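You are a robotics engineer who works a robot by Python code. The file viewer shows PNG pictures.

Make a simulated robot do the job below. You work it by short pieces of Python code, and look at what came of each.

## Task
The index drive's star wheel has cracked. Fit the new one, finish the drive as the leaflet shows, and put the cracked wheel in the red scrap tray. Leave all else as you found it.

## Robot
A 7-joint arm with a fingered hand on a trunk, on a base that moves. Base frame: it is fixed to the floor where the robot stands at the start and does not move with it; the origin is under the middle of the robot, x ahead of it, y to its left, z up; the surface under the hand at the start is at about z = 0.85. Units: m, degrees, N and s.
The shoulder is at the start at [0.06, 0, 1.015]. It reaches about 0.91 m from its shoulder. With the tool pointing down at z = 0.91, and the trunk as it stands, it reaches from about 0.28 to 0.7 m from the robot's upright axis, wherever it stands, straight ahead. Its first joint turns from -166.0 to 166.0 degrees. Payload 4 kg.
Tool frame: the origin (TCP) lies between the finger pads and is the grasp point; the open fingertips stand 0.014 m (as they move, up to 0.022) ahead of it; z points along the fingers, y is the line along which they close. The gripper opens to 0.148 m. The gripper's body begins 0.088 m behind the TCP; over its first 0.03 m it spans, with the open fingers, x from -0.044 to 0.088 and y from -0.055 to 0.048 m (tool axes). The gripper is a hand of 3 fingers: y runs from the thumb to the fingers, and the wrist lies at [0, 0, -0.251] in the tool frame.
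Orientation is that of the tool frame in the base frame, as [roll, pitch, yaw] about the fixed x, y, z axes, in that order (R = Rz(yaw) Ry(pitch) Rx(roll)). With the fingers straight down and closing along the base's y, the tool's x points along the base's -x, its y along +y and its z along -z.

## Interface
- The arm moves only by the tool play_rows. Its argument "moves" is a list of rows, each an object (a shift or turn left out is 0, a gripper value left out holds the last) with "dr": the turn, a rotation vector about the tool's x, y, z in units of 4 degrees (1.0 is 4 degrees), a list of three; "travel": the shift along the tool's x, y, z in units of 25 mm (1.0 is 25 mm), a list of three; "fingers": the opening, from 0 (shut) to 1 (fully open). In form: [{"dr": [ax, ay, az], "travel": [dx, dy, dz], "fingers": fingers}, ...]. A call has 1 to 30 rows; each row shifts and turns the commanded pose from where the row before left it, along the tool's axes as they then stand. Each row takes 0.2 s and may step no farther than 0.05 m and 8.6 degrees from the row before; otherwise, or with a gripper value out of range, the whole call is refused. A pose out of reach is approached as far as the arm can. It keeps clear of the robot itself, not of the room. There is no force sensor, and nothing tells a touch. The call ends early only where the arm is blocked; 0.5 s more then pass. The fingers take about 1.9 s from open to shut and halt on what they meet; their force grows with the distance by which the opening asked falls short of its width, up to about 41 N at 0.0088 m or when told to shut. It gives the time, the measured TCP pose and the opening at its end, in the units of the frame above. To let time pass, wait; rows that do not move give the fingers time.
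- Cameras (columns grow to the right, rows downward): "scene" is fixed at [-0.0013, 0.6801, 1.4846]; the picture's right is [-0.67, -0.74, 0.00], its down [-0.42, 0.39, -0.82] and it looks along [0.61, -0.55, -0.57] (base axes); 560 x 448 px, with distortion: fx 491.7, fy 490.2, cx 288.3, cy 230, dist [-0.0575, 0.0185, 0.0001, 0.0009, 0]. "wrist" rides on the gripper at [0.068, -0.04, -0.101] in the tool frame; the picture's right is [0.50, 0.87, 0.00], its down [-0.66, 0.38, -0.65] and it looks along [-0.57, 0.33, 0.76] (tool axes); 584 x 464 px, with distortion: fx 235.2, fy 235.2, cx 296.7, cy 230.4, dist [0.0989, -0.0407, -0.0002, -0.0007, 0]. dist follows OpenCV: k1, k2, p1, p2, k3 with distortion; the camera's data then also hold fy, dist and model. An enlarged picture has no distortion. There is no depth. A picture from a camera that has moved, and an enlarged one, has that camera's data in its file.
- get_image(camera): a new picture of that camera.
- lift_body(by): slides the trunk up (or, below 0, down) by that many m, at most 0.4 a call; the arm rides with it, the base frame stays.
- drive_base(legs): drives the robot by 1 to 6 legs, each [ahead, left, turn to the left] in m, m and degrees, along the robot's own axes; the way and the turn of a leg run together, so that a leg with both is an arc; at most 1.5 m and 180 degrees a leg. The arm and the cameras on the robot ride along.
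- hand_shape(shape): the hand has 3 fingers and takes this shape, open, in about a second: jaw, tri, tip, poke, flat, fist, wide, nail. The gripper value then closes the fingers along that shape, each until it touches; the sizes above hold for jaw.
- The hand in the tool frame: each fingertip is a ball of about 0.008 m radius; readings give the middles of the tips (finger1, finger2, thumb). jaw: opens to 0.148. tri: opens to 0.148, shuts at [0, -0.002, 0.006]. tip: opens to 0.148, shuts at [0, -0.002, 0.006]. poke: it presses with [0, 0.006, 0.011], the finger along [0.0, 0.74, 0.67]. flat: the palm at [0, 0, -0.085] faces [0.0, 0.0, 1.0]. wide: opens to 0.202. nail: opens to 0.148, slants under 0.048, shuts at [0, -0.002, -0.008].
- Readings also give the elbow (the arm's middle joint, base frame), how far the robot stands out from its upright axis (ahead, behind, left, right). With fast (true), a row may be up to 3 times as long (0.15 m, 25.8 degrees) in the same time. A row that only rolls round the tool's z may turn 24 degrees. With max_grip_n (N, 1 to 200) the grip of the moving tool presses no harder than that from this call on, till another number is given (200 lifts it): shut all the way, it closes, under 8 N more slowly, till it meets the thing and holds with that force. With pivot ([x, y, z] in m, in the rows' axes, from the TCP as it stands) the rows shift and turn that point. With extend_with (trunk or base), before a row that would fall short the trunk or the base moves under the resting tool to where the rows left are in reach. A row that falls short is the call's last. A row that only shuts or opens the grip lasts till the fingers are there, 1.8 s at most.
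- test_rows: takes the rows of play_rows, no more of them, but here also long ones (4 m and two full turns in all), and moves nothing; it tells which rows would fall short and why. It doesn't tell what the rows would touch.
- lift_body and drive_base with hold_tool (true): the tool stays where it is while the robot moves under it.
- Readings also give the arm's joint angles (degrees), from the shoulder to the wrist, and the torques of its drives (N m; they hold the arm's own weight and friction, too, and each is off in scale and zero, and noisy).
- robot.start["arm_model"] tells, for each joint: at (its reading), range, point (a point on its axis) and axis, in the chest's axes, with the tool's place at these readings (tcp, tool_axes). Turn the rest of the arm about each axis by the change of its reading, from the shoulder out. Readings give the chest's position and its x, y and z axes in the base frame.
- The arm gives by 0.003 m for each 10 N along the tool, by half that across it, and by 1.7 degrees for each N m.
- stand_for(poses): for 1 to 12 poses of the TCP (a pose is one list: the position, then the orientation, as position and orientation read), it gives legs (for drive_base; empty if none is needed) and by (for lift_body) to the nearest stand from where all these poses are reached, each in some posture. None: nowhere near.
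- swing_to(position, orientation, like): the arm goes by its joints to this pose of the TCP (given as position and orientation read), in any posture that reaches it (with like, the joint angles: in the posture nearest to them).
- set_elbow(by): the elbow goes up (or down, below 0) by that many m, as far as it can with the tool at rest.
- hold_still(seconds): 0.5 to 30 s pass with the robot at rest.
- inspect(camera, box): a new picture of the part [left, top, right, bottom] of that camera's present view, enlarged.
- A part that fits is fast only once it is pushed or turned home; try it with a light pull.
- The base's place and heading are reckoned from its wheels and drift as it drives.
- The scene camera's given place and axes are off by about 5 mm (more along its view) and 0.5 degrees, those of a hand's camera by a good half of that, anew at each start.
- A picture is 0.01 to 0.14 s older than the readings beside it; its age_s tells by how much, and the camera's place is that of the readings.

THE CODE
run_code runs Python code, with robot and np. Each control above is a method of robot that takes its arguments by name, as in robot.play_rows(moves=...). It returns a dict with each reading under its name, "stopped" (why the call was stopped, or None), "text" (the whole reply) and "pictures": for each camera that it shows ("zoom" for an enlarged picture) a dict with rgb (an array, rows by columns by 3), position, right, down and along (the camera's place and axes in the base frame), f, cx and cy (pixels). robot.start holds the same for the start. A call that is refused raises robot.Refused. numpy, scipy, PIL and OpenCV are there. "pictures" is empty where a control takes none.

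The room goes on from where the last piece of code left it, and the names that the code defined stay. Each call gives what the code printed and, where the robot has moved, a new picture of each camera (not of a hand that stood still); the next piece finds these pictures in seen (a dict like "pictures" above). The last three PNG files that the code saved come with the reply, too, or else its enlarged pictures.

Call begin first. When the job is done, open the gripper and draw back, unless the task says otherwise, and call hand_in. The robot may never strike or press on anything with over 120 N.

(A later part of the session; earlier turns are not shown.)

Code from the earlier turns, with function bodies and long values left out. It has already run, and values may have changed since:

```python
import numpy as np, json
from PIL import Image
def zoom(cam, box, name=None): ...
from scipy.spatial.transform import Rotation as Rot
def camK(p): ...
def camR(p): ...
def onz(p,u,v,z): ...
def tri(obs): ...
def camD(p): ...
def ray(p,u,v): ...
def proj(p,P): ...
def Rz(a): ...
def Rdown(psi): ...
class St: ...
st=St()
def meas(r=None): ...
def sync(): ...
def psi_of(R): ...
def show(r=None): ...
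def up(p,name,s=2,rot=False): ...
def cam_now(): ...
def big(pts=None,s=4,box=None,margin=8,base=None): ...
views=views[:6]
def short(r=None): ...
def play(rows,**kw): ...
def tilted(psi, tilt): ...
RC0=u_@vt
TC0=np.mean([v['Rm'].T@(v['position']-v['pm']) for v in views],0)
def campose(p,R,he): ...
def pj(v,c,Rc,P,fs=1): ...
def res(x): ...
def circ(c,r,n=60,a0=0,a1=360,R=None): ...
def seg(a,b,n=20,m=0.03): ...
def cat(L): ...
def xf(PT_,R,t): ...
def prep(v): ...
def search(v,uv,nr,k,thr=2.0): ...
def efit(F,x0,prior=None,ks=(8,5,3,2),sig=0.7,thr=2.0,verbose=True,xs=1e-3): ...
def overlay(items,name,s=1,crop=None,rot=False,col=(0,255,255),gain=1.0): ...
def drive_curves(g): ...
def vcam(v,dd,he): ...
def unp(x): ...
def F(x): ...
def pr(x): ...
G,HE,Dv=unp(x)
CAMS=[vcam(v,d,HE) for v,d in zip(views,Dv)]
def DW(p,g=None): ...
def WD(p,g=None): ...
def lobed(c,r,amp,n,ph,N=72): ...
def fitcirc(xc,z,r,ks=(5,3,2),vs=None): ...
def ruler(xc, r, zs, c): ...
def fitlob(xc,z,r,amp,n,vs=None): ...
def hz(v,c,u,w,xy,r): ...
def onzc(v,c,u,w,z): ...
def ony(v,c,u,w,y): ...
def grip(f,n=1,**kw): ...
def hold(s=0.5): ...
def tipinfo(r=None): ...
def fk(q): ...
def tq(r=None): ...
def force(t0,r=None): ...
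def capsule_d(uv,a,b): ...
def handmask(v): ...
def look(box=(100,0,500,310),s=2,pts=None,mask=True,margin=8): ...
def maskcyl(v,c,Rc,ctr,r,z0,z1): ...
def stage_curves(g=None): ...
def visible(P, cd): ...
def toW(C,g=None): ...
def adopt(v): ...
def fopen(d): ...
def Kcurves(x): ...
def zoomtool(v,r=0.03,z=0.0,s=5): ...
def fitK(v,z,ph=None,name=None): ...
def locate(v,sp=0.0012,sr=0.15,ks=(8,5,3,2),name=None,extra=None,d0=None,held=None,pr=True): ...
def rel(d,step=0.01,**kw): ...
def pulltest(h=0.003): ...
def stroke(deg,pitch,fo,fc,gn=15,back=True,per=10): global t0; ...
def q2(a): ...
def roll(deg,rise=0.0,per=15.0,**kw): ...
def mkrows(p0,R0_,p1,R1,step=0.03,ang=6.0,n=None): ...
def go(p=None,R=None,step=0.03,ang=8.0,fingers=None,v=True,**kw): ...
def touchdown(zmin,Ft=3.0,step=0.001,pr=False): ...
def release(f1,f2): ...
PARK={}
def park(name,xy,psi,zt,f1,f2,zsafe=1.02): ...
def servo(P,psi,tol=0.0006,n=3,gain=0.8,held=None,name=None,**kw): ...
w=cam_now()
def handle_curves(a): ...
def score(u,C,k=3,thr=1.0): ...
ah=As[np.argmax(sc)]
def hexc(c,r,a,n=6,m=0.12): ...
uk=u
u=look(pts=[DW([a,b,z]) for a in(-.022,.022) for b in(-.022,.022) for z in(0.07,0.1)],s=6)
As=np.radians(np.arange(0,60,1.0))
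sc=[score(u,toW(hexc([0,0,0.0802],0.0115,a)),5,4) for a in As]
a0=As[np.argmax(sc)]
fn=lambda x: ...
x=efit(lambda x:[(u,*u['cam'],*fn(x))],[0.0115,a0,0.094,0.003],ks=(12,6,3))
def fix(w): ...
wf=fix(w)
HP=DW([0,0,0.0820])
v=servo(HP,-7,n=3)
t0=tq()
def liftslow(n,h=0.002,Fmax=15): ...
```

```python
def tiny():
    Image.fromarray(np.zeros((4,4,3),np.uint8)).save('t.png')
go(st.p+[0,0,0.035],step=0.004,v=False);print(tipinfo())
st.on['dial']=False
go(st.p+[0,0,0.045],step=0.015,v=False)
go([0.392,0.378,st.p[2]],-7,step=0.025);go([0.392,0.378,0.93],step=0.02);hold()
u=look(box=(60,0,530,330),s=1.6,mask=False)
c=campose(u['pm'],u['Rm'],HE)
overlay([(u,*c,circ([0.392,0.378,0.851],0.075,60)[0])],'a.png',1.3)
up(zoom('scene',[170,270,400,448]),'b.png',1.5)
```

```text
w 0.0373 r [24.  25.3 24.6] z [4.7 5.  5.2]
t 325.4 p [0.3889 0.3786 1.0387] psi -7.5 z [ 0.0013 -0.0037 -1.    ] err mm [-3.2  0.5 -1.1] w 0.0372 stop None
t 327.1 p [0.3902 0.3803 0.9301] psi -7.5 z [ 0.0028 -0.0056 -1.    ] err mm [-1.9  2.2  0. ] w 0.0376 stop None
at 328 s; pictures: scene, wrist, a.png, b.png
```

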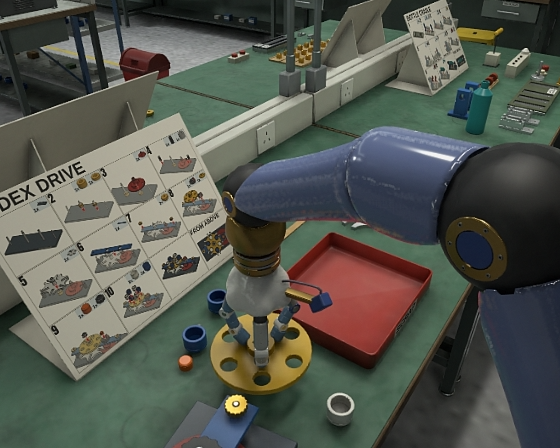

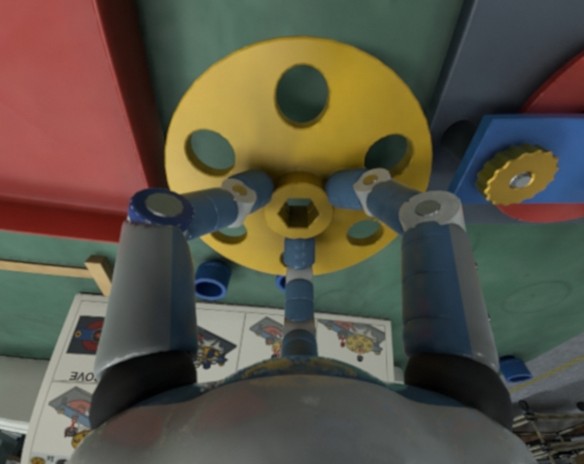

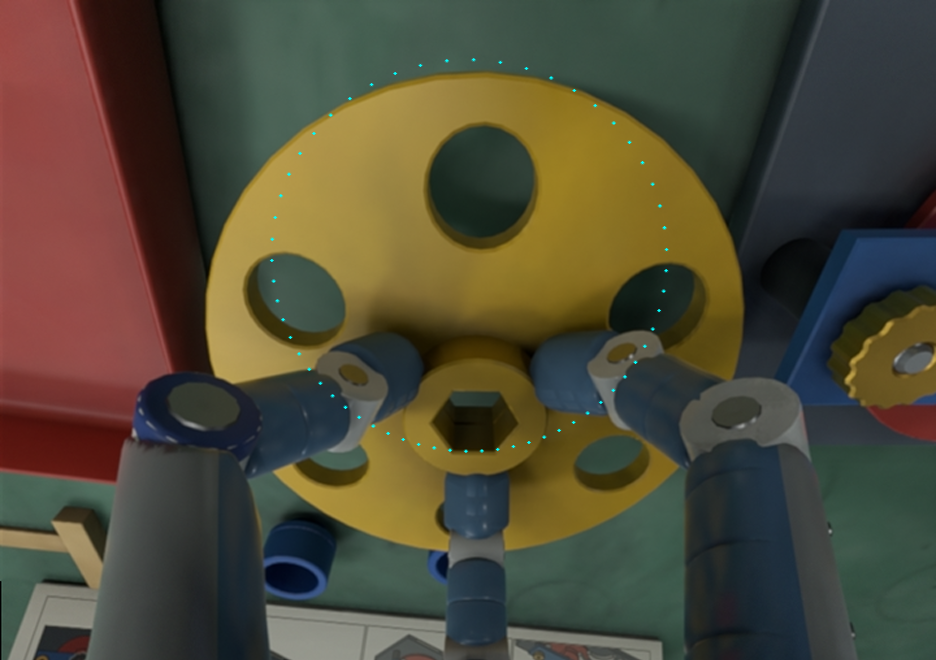

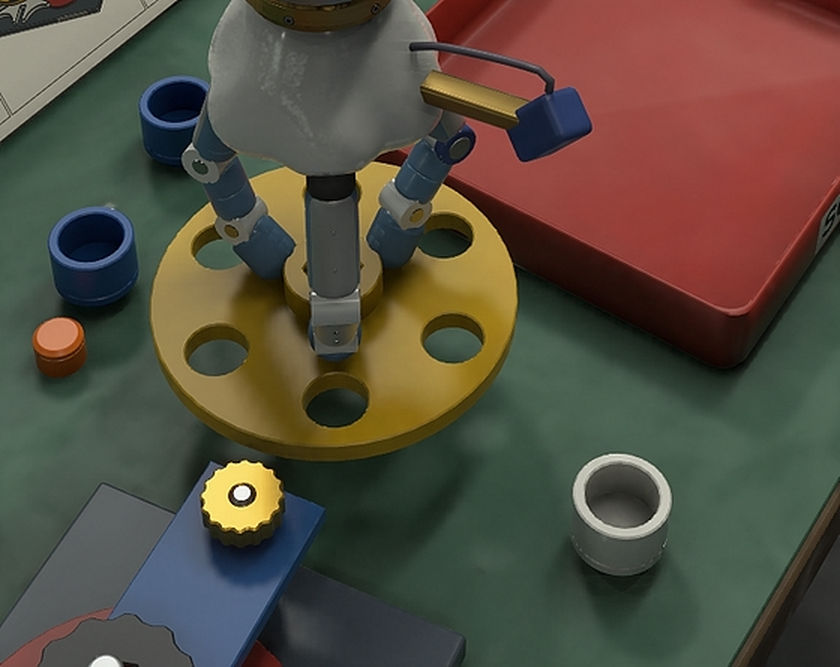

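```python
go([0.392,0.378,0.882],step=0.008)
touchdown(0.868,Ft=3.5)
PARK['dial']=dict(p=meas()[0].copy(),R=meas()[1].copy(),pc=st.p.copy())
release(0.29,0.38);rel([0,0,0.015],step=0.006);go([st.p[0],st.p[1],1.02],v=False)
KN=DW([0.1097,0,0.0705])
th=np.degrees(G['th'])
# handle at -135 deg (drive frame): put it in the camera's gap
psi0=th-135-210+360;print(psi0)
go(KN+[0,0,0.06],psi0-120,fingers=0.5);hold();v=locate(look(),name='a.png');print(st.r['joint angles'])
```

```text
t 329.4 p [0.3917 0.3778 0.8848] psi -7.5 z [ 0.0028 -0.0056 -1.    ] err mm [-0.3 -0.1  2.7] w 0.0376 stop None
touch at cmd 0.8731 read 0.8745 [-0.2  0.2  4.2]
-52.09265119416881
t 344.5 p [0.2959 0.5496 0.9964] psi -172.6 z [-0.0004 -0.0106 -0.9999] err mm [-1.   0.1  0.5] w 0.0727 stop None
edges 152/277, med |r| 0.35 px
seen-read [ 0.2 -3.7 -1. ] [ 0.07  0.01 -0.08] sd [0.18 0.28 0.2 ] | seen-cmd [-0.74 -3.65 -0.46] [-0.33 -0.05 -0.3 ]
[-37.0, 9.7, -18.5, 103.9, 2.8, 67.0, 100.5]
at 345 s; pictures: scene, wrist, a.png
```

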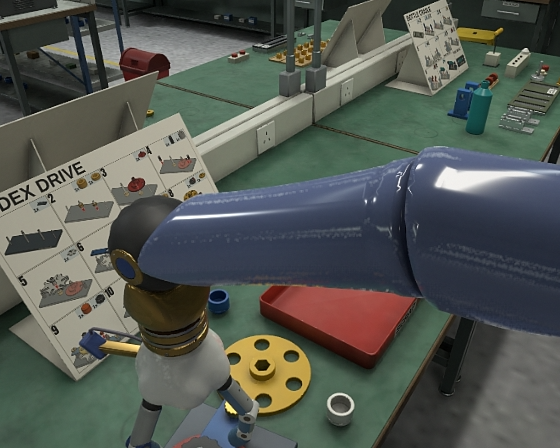

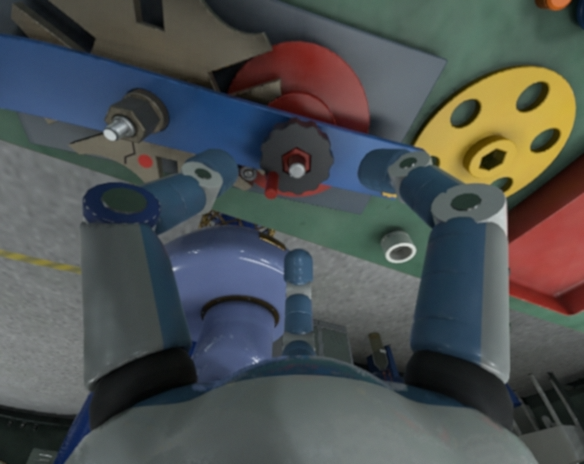

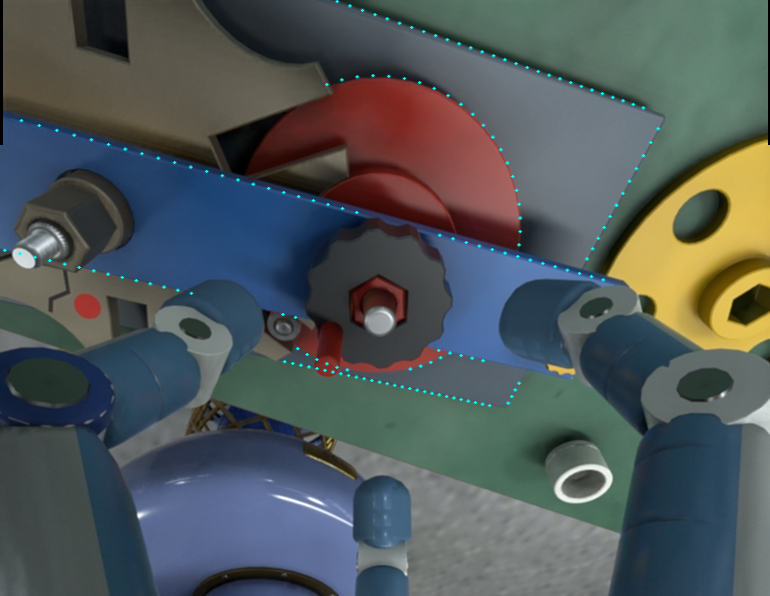

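```python
def prism_edges(P,T,N,ztop,zbot,cd,f,sep=4.0):
    """P,T: outline (z ignored), N outward normals; returns the edges seen from cd"""
    Pt=P.copy();Pt[:,2]=ztop;Pb=P.copy();Pb[:,2]=zbot
    d=cd-Pt;face=(d[:,:2]*N[:,:2]).sum(1)>0
    px=f*(ztop-zbot)*(d[:,:2]*N[:,:2]).sum(1)/(d**2).sum(1)
    top=~face|(px>sep)
    return np.r_[Pt,Pb],np.r_[T,T],np.r_[top,face]
def rect_outline(x1,x2,w,nl=60,ns=24,yc=0):
    C=cat([seg([x1,yc-w,0],[x1,yc+w,0],ns),seg([x1,yc+w,0],[x2,yc+w,0],nl),seg([x2,yc+w,0],[x2,yc-w,0],ns),seg([x2,yc-w,0],[x1,yc-w,0],nl)])
    return C[0],C[1],np.c_[C[1][:,1],-C[1][:,0],0*C[1][:,0]]
def circ_outline(c,r,n):
    P,T=circ([c[0],c[1],0],r,n);return P,T,np.c_[T[:,1],-T[:,0],0*T[:,0]]
M=dict(xp1=0.2129,xp2=-0.1341,wp=0.0788,zpt=0.0,zpb=-0.014,xb1=0.2105,xb2=-0.131,wb=0.0235,zbt=0.0495,zbb=0.0435,Rr=0.0646,zrt=0.0165,zrb=0.011,Rd=0.0747,zdt=0.0662,zdb=0.058)
def parts(m,cd,f,on):
    L=[prism_edges(*rect_outline(m['xp1'],m['xp2'],m['wp']),m['zpt'],m['zpb'],cd,f),prism_edges(*circ_outline([G['xO'],0],m['Rr'],70),m['zrt'],m['zrb'],cd,f)]
    if on['bridge']: L.append(prism_edges(*rect_outline(m['xb1'],m['xb2'],m['wb'],60,8),m['zbt'],m['zbb'],cd,f))
    if on['dial']: L.append(prism_edges(*circ_outline([0,0],m['Rd'],80),m['zdt'],m['zdb'],cd,f))
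    return np.vstack([l[0] for l in L]),np.vstack([l[1] for l in L]),np.concatenate([l[2] for l in L])
def visible(P,cd):
    ok=np.ones(len(P),bool)
    def at(z):
        t=(z-P[:,2])/(cd[2]-P[:,2]+1e-12);return P+(cd-P)*t[:,None],P[:,2]<z-0.002
    if st.on['dial']:
        for z in(0.058,0.066):
            q,b=at(z);ok&=~(b&(P[:,2]<0.055)&(np.hypot(q[:,0],q[:,1])<0.077))
    if st.on['bridge']:
        for z in(0.043,0.049):
            q,b=at(z);ok&=~(b&(P[:,2]<0.04)&(np.abs(q[:,1])<0.026)&(q[:,0]>-0.135)&(q[:,0]<0.214))
    if st.on['knob']:
        for z in(0.058,0.07):
            q,b=at(z);ok&=~(b&(np.hypot(q[:,0]-0.11,q[:,1])<0.03))
    if st.on['star']:
        q,b=at(0.026);ok&=~(b&(np.hypot(q[:,0],q[:,1])<0.094))
    q,b=at(0.014);ok&=~(b&(P[:,2]<0.005)&(np.hypot(q[:,0]-0.11,q[:,1])<0.067))
    return ok
on_save=dict(st.on);st.on=dict(bridge=True,dial=True,knob=True,star=True)
for vv in views:
    prep(vv);vv['ok'][handmask(vv)]=0
mk=list(M);sel=[]
for vv,c in zip(views,CAMS):
    P,T,k=parts(M,WD(c[0]),vv['f'],st.on);sel.append(k&visible(P,WD(c[0])))
def F(x):
    m=dict(zip(mk,x));o=[]
    for vv,c,k in zip(views,CAMS,sel):
        P,T,_=parts(m,WD(c[0]),vv['f'],st.on);o.append((vv,*c,*toW((P[k],T[k]))))
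    return o
x0=np.array([M[k] for k in mk]);x=efit(F,x0,lambda x:(x-x0)/0.004,ks=(4,3,2,2))
M=dict(zip(mk,x));print({k:round(float(a),4) for k,a in M.items()})
it=F(x);overlay([it[11]],'a.png',1.1,gain=1.5)
st.on=on_save
```

```text
edges 3218/3705, med |r| 0.30 px
{'xp1': 0.2129, 'xp2': -0.1342, 'wp': 0.0789, 'zpt': -0.0002, 'zpb': -0.0141, 'xb1': 0.2111, 'xb2': -0.1313, 'wb': 0.0238, 'zbt': 0.0481, 'zbb': 0.041, 'Rr': 0.0645, 'zrt': 0.0167, 'zrb': 0.0114, 'Rd': 0.0746, 'zdt': 0.0662, 'zdb': 0.0577}
at 345 s; pictures: a.png
```

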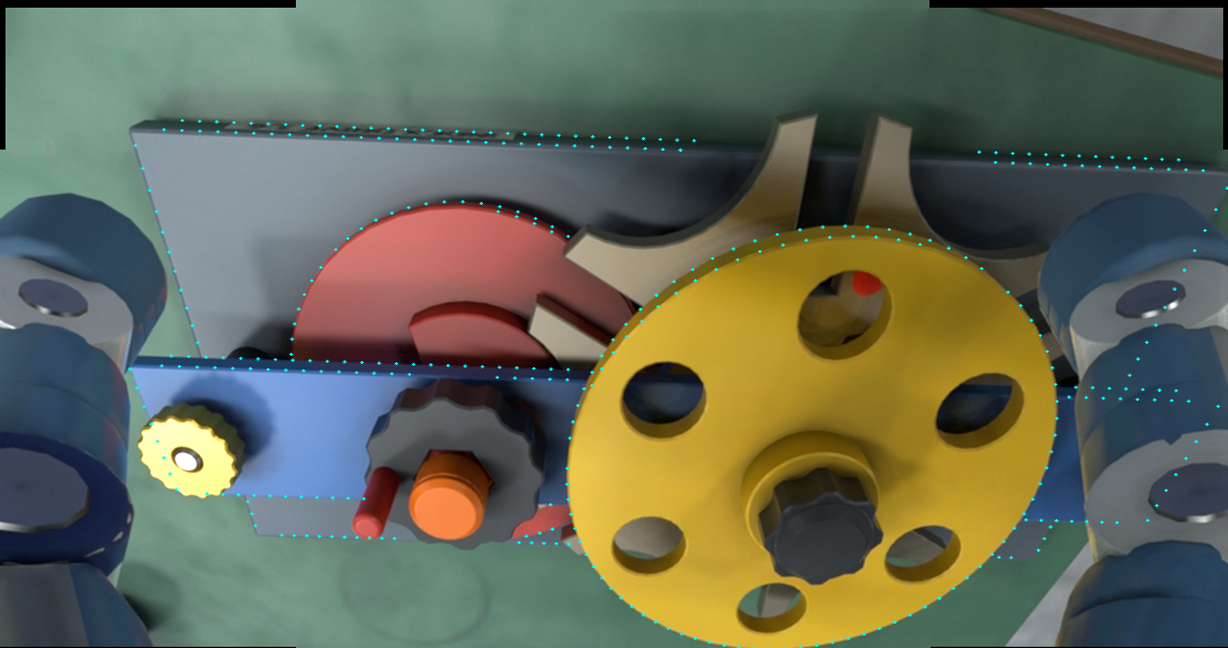

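```python
st.on.update(K=False,orange=False,nuts=True)
def model_pts(cd,f):
    P,T,k=parts(M,cd,f,st.on);L=[(P[k],T[k])]
    tips=[circ([G['xN1'],0,G['zN']],G['rN'],16),circ([G['xN2'],0,G['zN']],G['rN'],16)]
    if not st.on['K']: tips.append(circ([0,0,G.get('zS',0.0955)],G.get('rS',0.003),16))
    if not st.on['orange']: tips.append(circ([G['xO'],0,G.get('zD',0.0825)],G.get('rD',0.0056),20))
    L+=tips+list(getattr(st,'extra',[]))
    n0=sum(len(l[0]) for l in L)
    if st.on['dial']:
        for i in range(6):
            a=G['ah']+i*np.pi/3;L.append(circ([G['Rh']*np.cos(a),G['Rh']*np.sin(a),G['zd']],G['rh'],24))
    P,T=cat(L);isd=np.arange(len(P))>=n0;k=visible(P,cd)
    return P[k],T[k],isd[k]
def locate(v,sp=0.0012,sr=0.15,ks=(8,5,3,2),name=None,d0=None,held=None,pr=True):
    d0=np.zeros(6) if d0 is None else d0
    c,Rc=vcam(v,d0,HE);P,T,isd=model_pts(WD(c),v['f'])
    ok=((toW((P,T))[0]-c)@Rc)[:,2]>0.03;C=(P[ok],T[ok]);isd=isd[ok]
    if held is not None:
        if callable(held): held(v,c,Rc)
        else: maskcyl(v,c,Rc,v['pm']+d0[:3],held[0],v['pm'][2]+held[1],v['pm'][2]+held[2])
    def CC(a):
        P,T=C[0].copy(),C[1].copy();R=Rz(np.degrees(a));P[isd]=P[isd]@R.T;T[isd]=T[isd]@R.T;return toW((P,T))
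    d=efit(lambda d:[(v,*vcam(v,d,HE),*CC(d[6]))],np.r_[d0,0],lambda d:np.r_[(d[:3]-d0[:3])/sp,(d[3:6]-d0[3:])/np.radians(sr),d[6]/0.05],ks=ks,sig=1.0,verbose=pr)
    Cw=CC(d[6]);G['ah']+=d[6];d=d[:6]
    v['d']=d;v['cam']=vcam(v,d,HE);v['p']=v['pm']+d[:3];v['R']=Rot.from_rotvec(d[3:]).as_matrix()@v['Rm'];v['sd']=efit.sd[:3]
    if pr: print('seen-read',np.round(d[:3]*1e3,1),np.round(np.degrees(d[3:]),2),'sd',np.round(efit.sd[:3]*1e3,2),'| seen-cmd',np.round((v['p']-st.p)*1e3,2),np.round(np.degrees(Rot.from_matrix(v['R']@st.R.T).as_rotvec()),2))
    if name:
        uv=pj(v,*v['cam'],Cw[0]).astype(int);H_,W_=v['ok'].shape;k=(uv[:,0]>=0)&(uv[:,0]<W_)&(uv[:,1]>=0)&(uv[:,1]<H_);k[k]=v['ok'][uv[k,1],uv[k,0]]>0
        overlay([(v,*v['cam'],Cw[0][k])],name,gain=1.3)
    return v
v=locate(v);v3=locate(look(s=3),name='a.png')
```

```text
edges 202/341, med |r| 0.38 px
seen-read [ 0.3 -1.9  1.4] [-0.08  0.13 -0.19] sd [0.15 0.15 0.13] | seen-cmd [-0.62 -1.86  1.96] [-0.49  0.06 -0.41]
edges 199/364, med |r| 0.32 px
seen-read [-0.  -1.5  1.6] [-0.21 -0.18 -0.04] sd [0.09 0.11 0.09] | seen-cmd [-0.94 -1.4   2.1 ] [-0.62 -0.24 -0.26]
at 345 s; pictures: a.png
```

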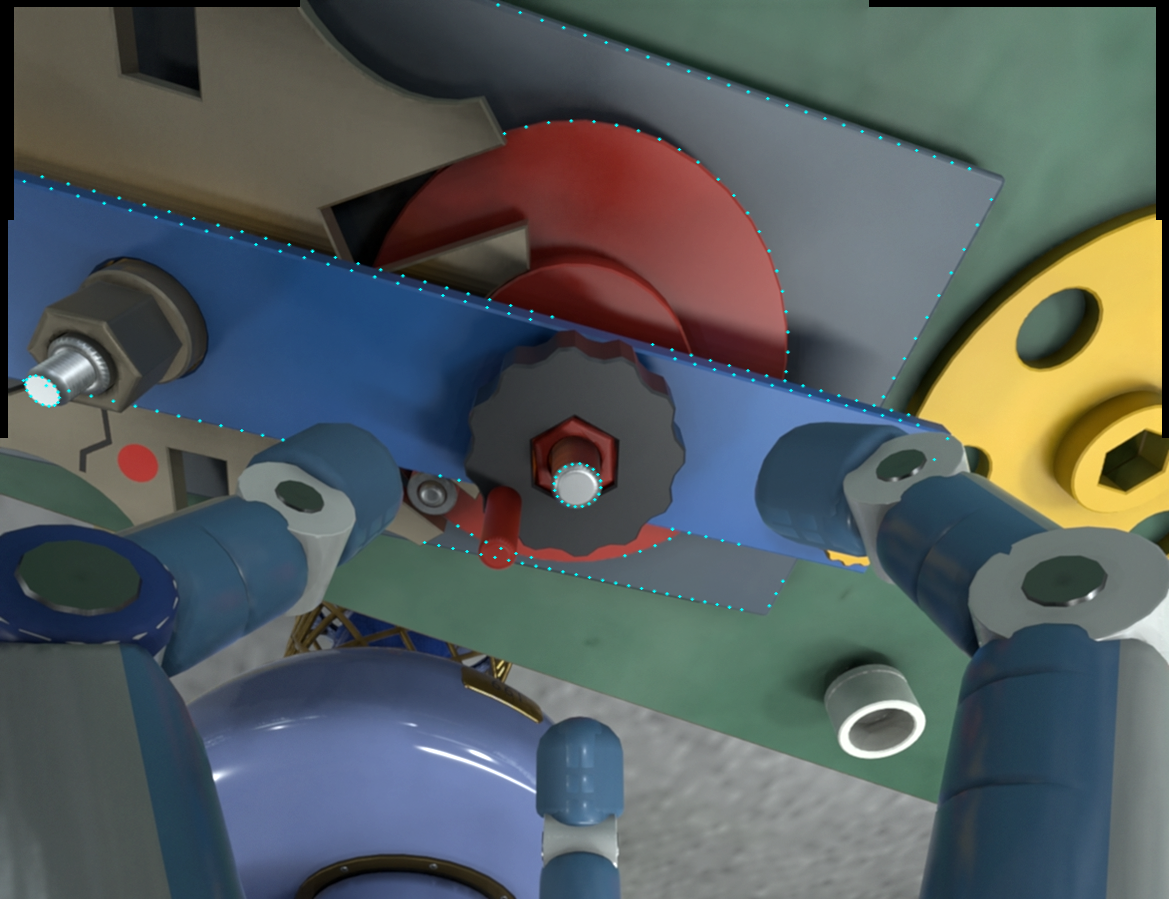

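```python
adopt(v3);KN=DW([0.1097,0,0.0725]);ps=-183.4
go(KN+[0,0,0.02],ps,fingers=0.47,v=False);go(KN+[0,0,0.001],step=0.008,v=False);v=servo(KN,ps,n=3)
t0=tq();grip(0.41);hold();grip(0,max_grip_n=12);hold();print(tipinfo(),force(t0))
for i in range(3):
    roll(45,per=5);print(round(psi_of(meas()[1]),1),meas()[0],np.round(force(t0),1),tq()[6],tipinfo())
hold();v=locate(look(s=3),name='a.png')
u=look(pts=[DW([0.11+a,b,z]) for a in(-.035,.035) for b in(-.035,.035) for z in(0.06,0.1)],s=4);u['cam']=v['cam']
As=np.radians(np.arange(-30,30,0.5));sc=[score(u,handle_curves(a),6,3) for a in As];ah=As[np.argmax(sc)];print(np.degrees(ah),max(sc))
```

```text
servo err mm [-0.28 -0.68  0.59] deg [-0.17 -0.36  0.07]
servo err mm [-0.29  0.5  -0.13] deg [-0.12 -0.33  0.05]
w 0.0516 r [32.5 34.1 32.4] z [5.2 5.9 5.3] [-0.1033  0.4956 -0.4631]
-138.4 [0.2956 0.5523 0.9382] [ 1.7 -1.9  0.8] -0.04 w 0.0514 r [33.  34.1 32.4] z [5.9 5.9 5.3]
-93.2 [0.2958 0.5517 0.9386] [ 1.4  0.3 -0.3] -0.05 w 0.0516 r [32.5 34.1 32.4] z [5.  4.  5.3]
-48.3 [0.2972 0.5507 0.9377] [-1.1 -1.4  0.9] -0.05 w 0.0509 r [32.5 33.1 32.8] z [5.  5.7 5.6]
edges 115/344, med |r| 0.54 px
seen-read [ 0.2 -0.5  0.3] [ 0.17 -0.24  0.15] sd [0.09 0.09 0.11] | seen-cmd [0.25 1.24 0.12] [ 0.21 -0.44  0.2 ]
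-1.0 11.921826907130708
at 358 s; pictures: scene, wrist, a.png
```

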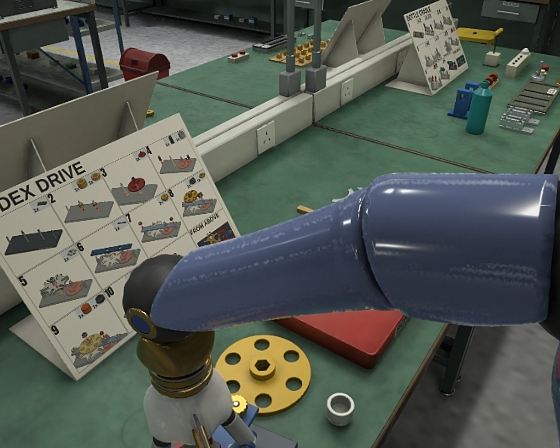

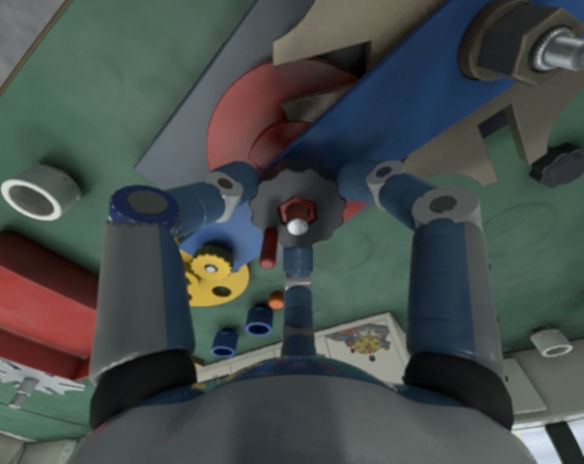

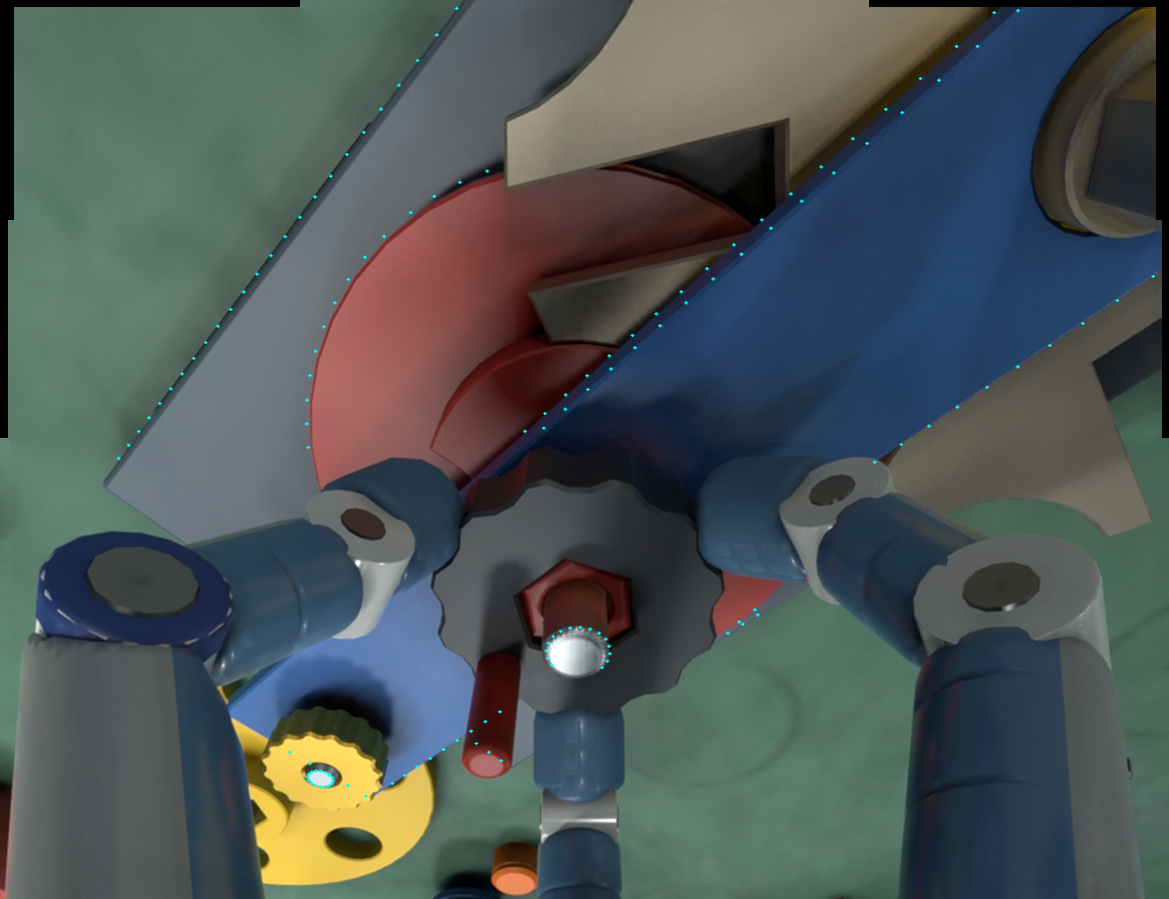

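```python
adopt(v)
ok=liftslow(5,0.003)
if ok:
    go(st.p+[0,0,0.02],step=0.004,v=False);print(tipinfo());st.on['knob']=False
    park('knob',DW([0.14,0.15,0])[:2],-48.4,0.8655,0.39,0.48)
hold();tiny()
```

```text
0.941 [0.2972 0.5502 0.9411] [-2.1 -0.3 -1.4] w 0.0509 r [31.6 33.1 32.8] z [4.7 5.7 5.6]
0.944 [0.2969 0.5501 0.9453] [-0.5  0.2 -0.8] w 0.0509 r [31.9 33.1 32.8] z [5.  5.7 5.6]
0.947 [0.2958 0.5505 0.9476] [ 0.5  0.7 -1.3] w 0.0509 r [31.9 33.7 32.8] z [5.  5.9 5.6]
0.95 [0.2977 0.5514 0.9501] [ 0.1  0.8 -0.5] w 0.0509 r [31.9 33.2 32.8] z [5.  6.1 5.6]
0.953 [0.2963 0.55   0.9534] [-0.2  0.7  0.1] w 0.0509 r [31.9 33.2 32.8] z [5.  6.1 5.6]
w 0.0509 r [31.9 33.2 32.8] z [5.  6.1 5.6]
t 367.1 p [0.447  0.5808 0.8722] psi -48.4 z [-0.001   0.0038 -1.    ] err mm [0.2 0.9 0.6] w 0.0514 stop None
touch at cmd 0.8646 read 0.8651 [0.8 0.7 3.3]
at 376 s; pictures: scene, wrist
```

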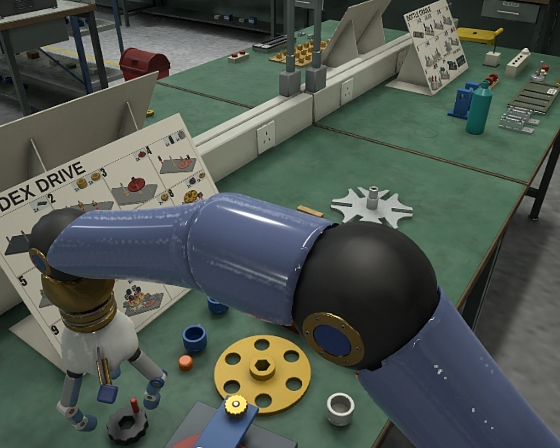

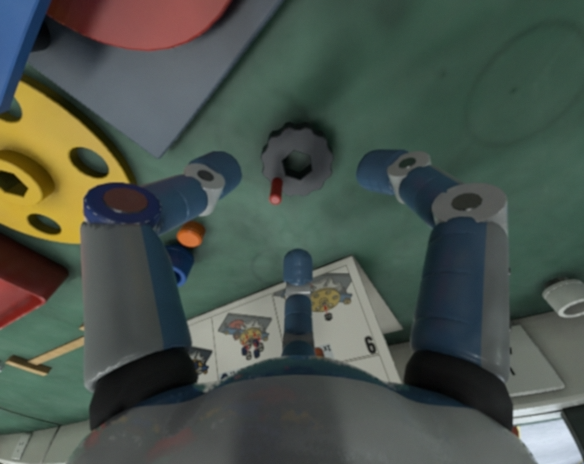

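```python
def Ncurves(x):
    return cat([lobed(x[:3],0.0146,0.0009,16,x[3],96),circ(x[:3],0.0052,24)])
def fitN(v,P0,name=None,u=None):
    if u is None:
        u=look(pts=[np.array(P0)+[a,b,0] for a in(-.02,.02) for b in(-.02,.02)],s=5,margin=2);u['cam']=v['cam']
    best=None
    for p_ in np.radians(np.arange(0,22.5,5.6)):
        x=efit(lambda x:[(u,*u['cam'],*Ncurves(x))],[*P0,p_],ks=(14,8,4,2),verbose=False,thr=1.5)
        sc=score(u,Ncurves(x),3,1.5)
        if best is None or sc>best[0]: best=(sc,x)
    x=best[1];print('nut',WD(x[:3]),'phase %.1f'%(np.degrees(x[3])%22.5),'score',round(best[0]))
    if name: overlay([(u,*u['cam'],Ncurves(x)[0])],name,1.3)
    return x
go([st.p[0],st.p[1],1.0],v=False)
NP=DW([G['xN1'],0,0.0635]);ps=-200
go(NP+[0,0,0.06],ps,fingers=0.30,v=False);go(NP+[0,0,0.022],v=False);v=servo(NP+[0,0,0.022],ps,n=2)
go(NP+[0,0,0.002],step=0.007,v=False);v=servo(NP,ps,n=2,name='a.png');print(st.r['joint angles'])
fitN(v,DW([G['xN1'],0,0.063]))
t0=tq();grip(0.235);hold();grip(0,max_grip_n=20);hold();print(tipinfo(),force(t0))
for i in range(3):
    roll(10,per=5);print(round(psi_of(meas()[1]),1),meas()[0],np.round(force(t0),1),tq()[6],tipinfo())
grip(0,max_grip_n=12)
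for i in range(3):
    roll(80,rise=0.0005 if i else 0,per=10);print(round(psi_of(meas()[1]),1),meas()[0],np.round(force(t0),1),tq()[6],tipinfo())
hold();v=locate(look(),held=(0.016,-0.015,0.0));fitN(v,DW([G['xN1'],0,0.064]),'b.png');print(st.r['joint angles'])
```

```text
servo err mm [3.35 0.78 0.46] deg [ 0.27 -0.32  0.12]
servo err mm [-1.33 -0.3  -0.53] deg [0.06 0.05 0.12]
servo err mm [ 1.65  0.02 -1.97] deg [0.08 0.12 0.13]
servo err mm [-0.46 -0.9  -0.75] deg [0.09 0.14 0.12]
[-35.3, 17.7, -31.6, 108.3, 11.1, 56.7, 109.4]
nut [0.1945 0.0012 0.0648] phase 3.2 score 69
w 0.0183 r [15.6 17.2 14.9] z [6.  6.  4.8] [ 0.0754 -2.8439  1.0205]
169.8 [0.332  0.4711 0.9309] [-0.1 -2.9  4.7] -0.03 w 0.0183 r [15.2 17.7 14.9] z [5.1 6.  4.8]
179.6 [0.3309 0.4726 0.9297] [-2.7 -2.8  2.1] -0.05 w 0.0181 r [14.1 17.7 14.9] z [5.2 5.6 4.8]
-170.1 [0.3308 0.4729 0.9298] [ 0.1 -1.1 -0.1] -0.05 w 0.0180 r [14.1 17.7 16.1] z [5.1 5.6 4.7]
-89.8 [0.3312 0.474  0.93  ] [-3.1  0.2  1.1] -0.06 w 0.0180 r [13.6 17.1 16.8] z [5.2 6.7 6. ]
-9.7 [0.3295 0.4735 0.93  ] [-9.6 -2.7  1.2] -0.06 w 0.0179 r [14.3 17.1 16.8] z [6.1 5.4 6. ]
70.2 [0.3301 0.4719 0.93  ] [-7.  -7.8  1.1] 0.04 w 0.0189 r [16.1 17.2 16.2] z [5.4 5.6 5.3]
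edges 128/366, med |r| 0.56 px
seen-read [ 0.1 -0.9  0.6] [-0.05  0.34 -0.03] sd [0.13 0.11 0.21] | seen-cmd [ 0.09 -1.59  0.02] [-0.24  0.58  0.29]
nut [0.1923 0.0005 0.0622] phase 8.2 score 19
[1.1, 16.1, 11.3, 107.8, -4.0, 56.7, -147.7]
at 399 s; pictures: scene, wrist, a.png, b.png
```

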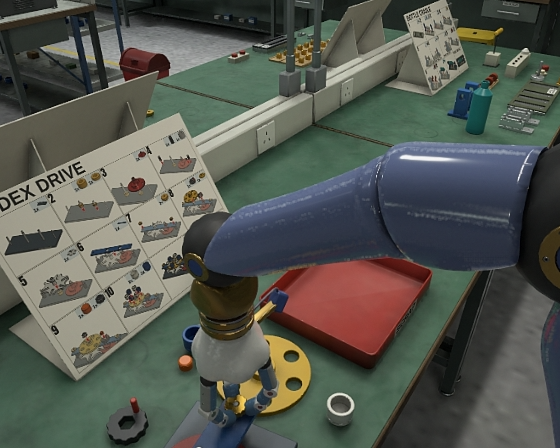

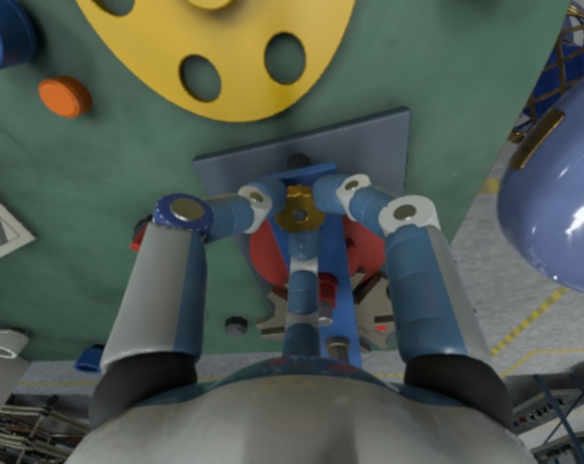

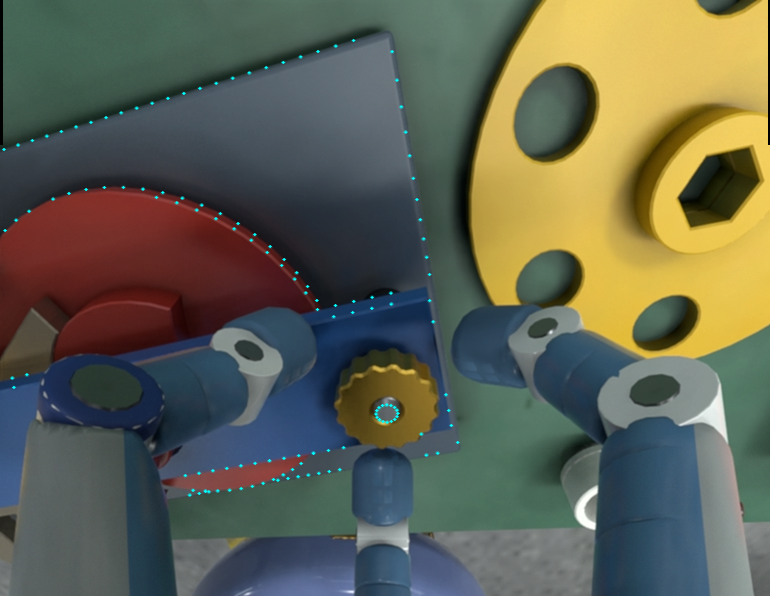

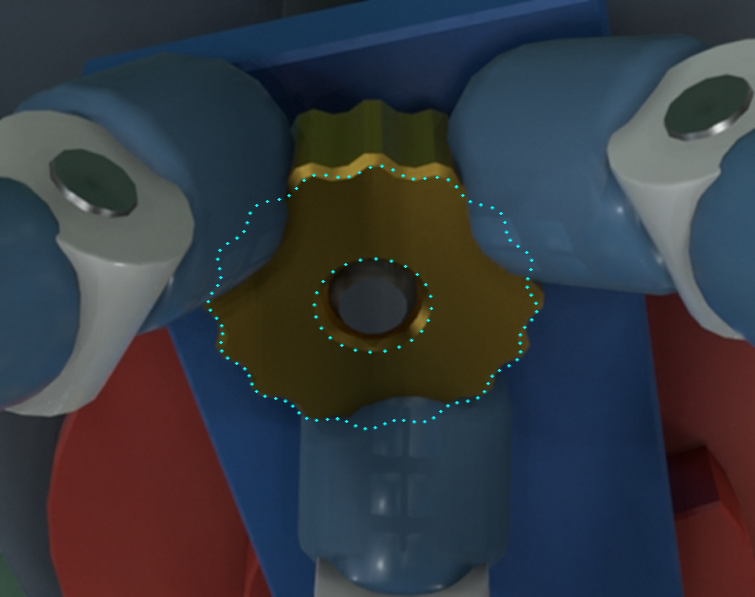

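```python
grip(0.30);roll(-270,per=22.5);hold()
v=locate(look(s=3));fitN(v,DW([G['xN1'],0,0.065]),'b.png')
```

```text
edges 135/371, med |r| 0.35 px
seen-read [ 0.1  0.4 -1.7] [0.03 0.2  0.06] sd [0.07 0.07 0.11] | seen-cmd [ 1.54  1.2  -1.21] [0.19 0.52 0.19]
nut [0.1943 0.0014 0.065 ] phase 10.2 score 66
at 404 s; pictures: scene, wrist, b.png
```

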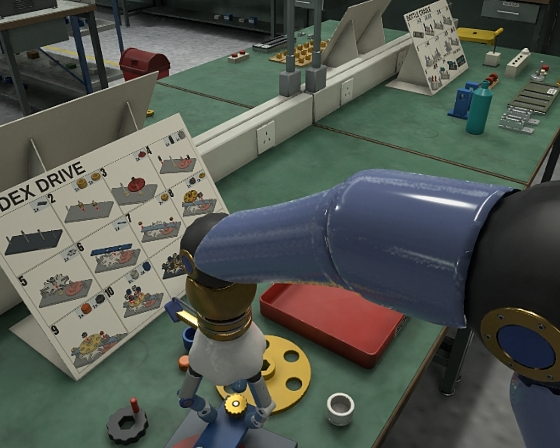

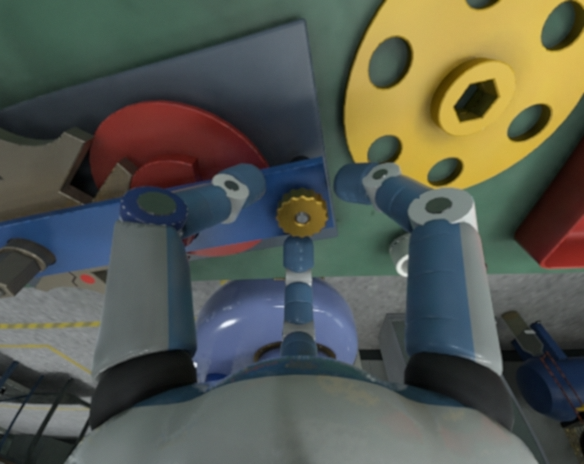

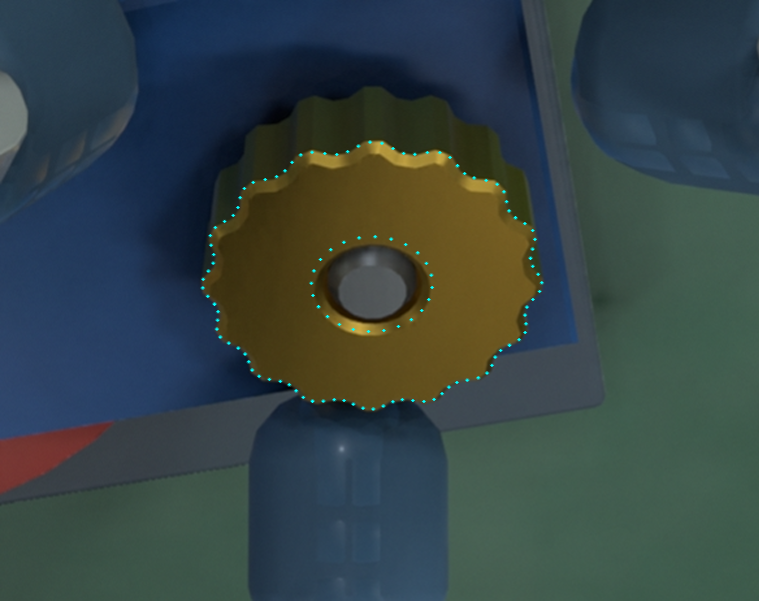

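```python
def nutheight(v,xc,z,name=None):
    P0=DW([xc,0,z]);u=look(pts=[P0+[a,b,0] for a in(-.02,.02) for b in(-.02,.02)],s=5,margin=2);u['cam']=v['cam'];best=None
    fn=lambda x:lobed(x[:3],0.01485,0.0009,16,x[3],96)
    for p_ in np.radians(np.arange(0,22.5,5.6)):
        x=efit(lambda x:[(u,*u['cam'],*fn(x))],[*P0,p_],ks=(16,8,4,2),verbose=False,thr=1.5);sc=score(u,fn(x),3,1.5)
        if best is None or sc>best[0]: best=(sc,x)
    x=best[1];c=u['cam'][0];d=x[:3]-c;t=((P0-c)[:2]@d[:2])/(d[:2]@d[:2]);Q=c+t*d
    print('nut free',WD(x[:3]),'on axis',WD(Q),'phase %.1f'%(np.degrees(x[3])%22.5),'score',round(best[0]))
    if name: overlay([(u,*u['cam'],fn(x)[0])],name,1.0)
    return WD(Q)[2]
nutheight(v,G['xN1'],0.064)
adopt(v);st.p=st.p-np.array([0.7,0.6,-0.6])*1e-3
go(DW([G['xN1'],0,0.0645]),-200,v=False)
turns=270
for k in range(2):
    t0=tq();grip(0.235);grip(0,max_grip_n=10);hold();print(tipinfo())
    stroke(270,0.00125*1.6,0.3,0.235,back=False);turns+=270
    grip(0.30);roll(-270,rise=-0.0005,per=22.5);hold()
    v=locate(look());nutheight(v,G['xN1'],0.064+turns/360*0.001,'b.png')
```

```text
nut free [0.194  0.     0.0633] on axis [0.194  0.     0.0632] phase 10.2 score 60
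w 0.0310 r [20.4 22.2 19.7] z [3.2 5.1 5.1]
   -110.0 [0.3297 0.4712 0.9289] [-3.1 -0.8  0.4] -0.06 0.0307
   -20.0 [0.3296 0.4707 0.9294] [-2.7 -0.5 -3.5] 0.03 0.032
   69.9 [0.3296 0.4709 0.9294] [-2.3 -3.3 -1.8] -0.01 0.032
edges 137/359, med |r| 0.29 px
seen-read [-0.1 -0.6  0.9] [-0.08  0.2  -0.01] sd [0.09 0.08 0.14] | seen-cmd [ 0.02 -0.61  1.23] [-0.12 -0.21  0.01]
nut free [ 0.1942 -0.0004  0.0646] on axis [ 0.1943 -0.      0.0651] phase 8.1 score 61
w 0.0301 r [20.7 21.1 20.1] z [4.  5.  5.2]
   -110.0 [0.33   0.471  0.9316] [-2.5  1.5 -2.3] -0.04 0.0299
   -19.7 [0.3304 0.4713 0.9308] [-1.9  0.2 -2.1] -0.04 0.0296
   69.8 [0.3302 0.4719 0.9319] [-0.4 -2.4 -3. ] 0.0 0.0295
edges 139/358, med |r| 0.31 px
seen-read [-1.  -0.7  0.6] [-0.13  0.15  0.07] sd [0.09 0.09 0.14] | seen-cmd [0.32 0.11 0.29] [-0.27 -0.22 -0.11]
nut free [ 0.1942 -0.0004  0.0654] on axis [ 0.1943 -0.      0.0659] phase 8.0 score 63
at 432 s; pictures: scene, wrist, b.png
```

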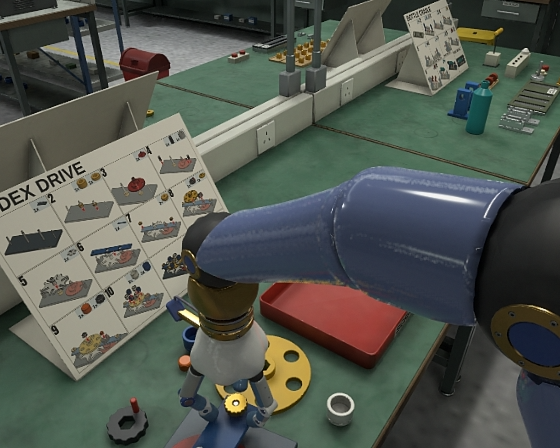

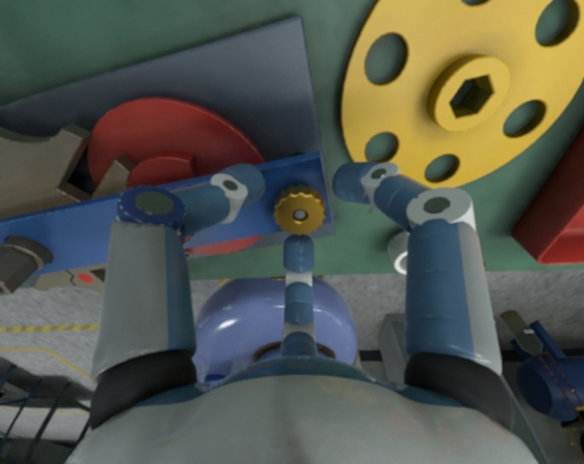

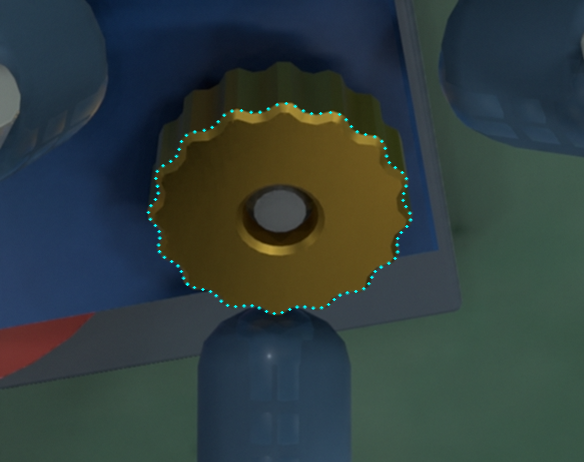

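```python
def unscrew_loop(n,fo,fc,deg=270,gn=10,rise=0.001):
    global t0
    for k in range(n):
        t0=tq();grip(fc);grip(0,max_grip_n=gn);hold();w0=tipinfo()
        roll(deg,rise=rise,per=10);print(k,w0,'|',meas()[0],np.round(force(t0),1),tq()[6])
        t=tq();z0=meas()[0][2];rel([0,0,0.004]);Fz=force(t)[2];dz=meas()[0][2]-z0;print('   pull F %.1f dz %.1f'%(Fz,dz*1e3),tipinfo())
        if Fz>-3.5: return k+1,True
        rel([0,0,-0.004]);grip(fo);roll(-deg,per=22.5)
    return n,False
k,free=unscrew_loop(6,0.30,0.235);turns+=270*k;print(turns,free)
hold();v=locate(look(),held=(0.016,-0.015,0.0) if free else None);nutheight(v,G['xN1'],WD(v['p'])[2]-0.0005,'b.png')
```

```text
0 w 0.0246 r [19.9 20.6 19.1] z [6.2 6.2 5.3] | [0.3304 0.4713 0.9319] [-2.8 -3.9 -2.1] 0.03
   pull F -7.3 dz 1.5 w 0.0239 r [20.6 20.6 19.1] z [6.3 6.2 5.3]
1 w 0.0255 r [20.5 21.  20. ] z [5.6 6.5 6.6] | [0.3306 0.4715 0.9334] [-4.9 -1.5 -5.7] -0.06
   pull F -4.9 dz 1.1 w 0.0242 r [21.  19.5 20. ] z [6.8 5.9 6.6]
2 w 0.0266 r [19.9 20.3 20.9] z [5.8 5.9 5.9] | [0.3309 0.4726 0.9364] [-1.8 -3.  -3.5] 0.05
   pull F 0.3 dz 2.9 w 0.0267 r [20.9 20.2 21.4] z [5.8 4.9 4.7]
1620 True
edges 142/369, med |r| 0.44 px
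seen-read [-0.4 -0.2 -0.6] [-0.08  0.09  0.01] sd [0.14 0.1  0.17] | seen-cmd [-0.29  0.5   0.05] [ 0.22 -0.23  0.12]
nut free [0.1944 0.0002 0.0732] on axis [0.1942 0.0003 0.0729] phase 8.4 score 25
at 469 s; pictures: scene, wrist, b.png
```

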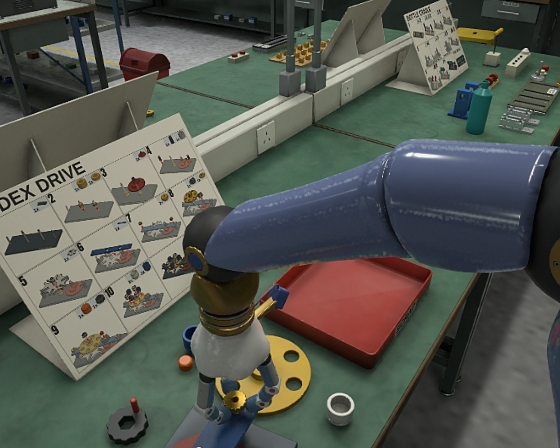

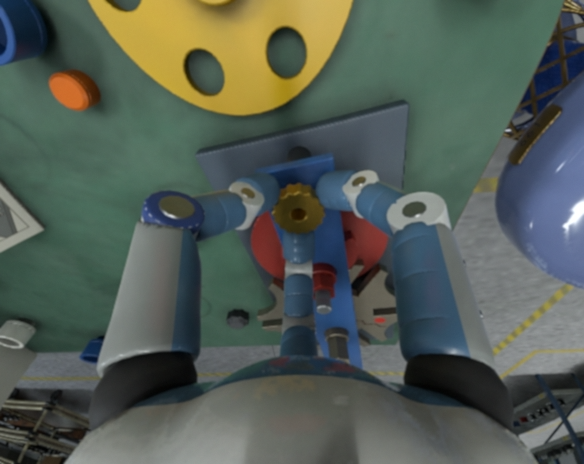

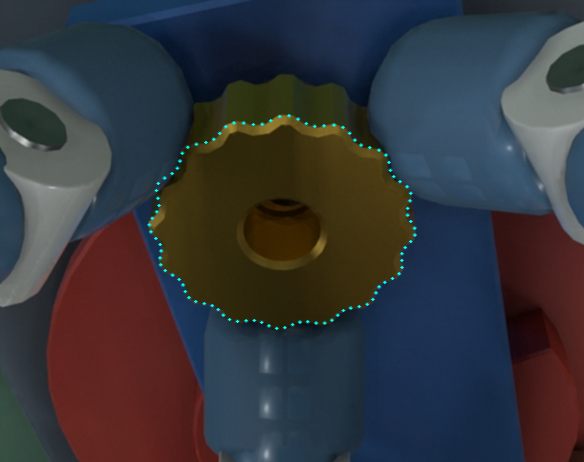

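```python
adopt(v);grip(0,max_grip_n=6);hold();print(tipinfo())
liftslow(4,0.003)
park('n1',DW([0.068,0.15,0])[:2],-20,0.866,0.215,0.30)
hold();u=look(pts=[PARK['n1']['p']+[a,b,-0.005] for a in(-.03,.03) for b in(-.03,.03)],s=5);Image.fromarray(u['rgb']).save('a.png')
```

```text
w 0.0266 r [20.9 20.5 21.4] z [5.8 5.1 4.7]
0.9417 [0.3292 0.4725 0.9422] [ 0.3 -0.1 -1.4] w 0.0265 r [20.9 20.3 21.4] z [5.8 4.6 4.7]
0.9447 [0.3305 0.473  0.9429] [2.2 1.3 0.4] w 0.0265 r [20.9 20.3 21.4] z [5.8 4.6 4.7]
0.9477 [0.3306 0.4713 0.9478] [1.8 1.9 1.5] w 0.0270 r [19.4 22.1 21.3] z [5.6 6.1 5.6]
0.9507 [0.3314 0.473  0.9507] [1.6 2.2 1.7] w 0.0270 r [19.4 22.1 21.3] z [5.6 6.1 5.6]
t 478.8 p [0.4205 0.6422 0.8715] psi -20.3 z [-0.0002 -0.0055 -1.    ] err mm [ 1.9 -4.  -0.5] w 0.0268 stop None
touch at cmd 0.8650 read 0.8661 [-0.9 -0.1  3. ]
at 488 s; pictures: scene, wrist, a.png
```

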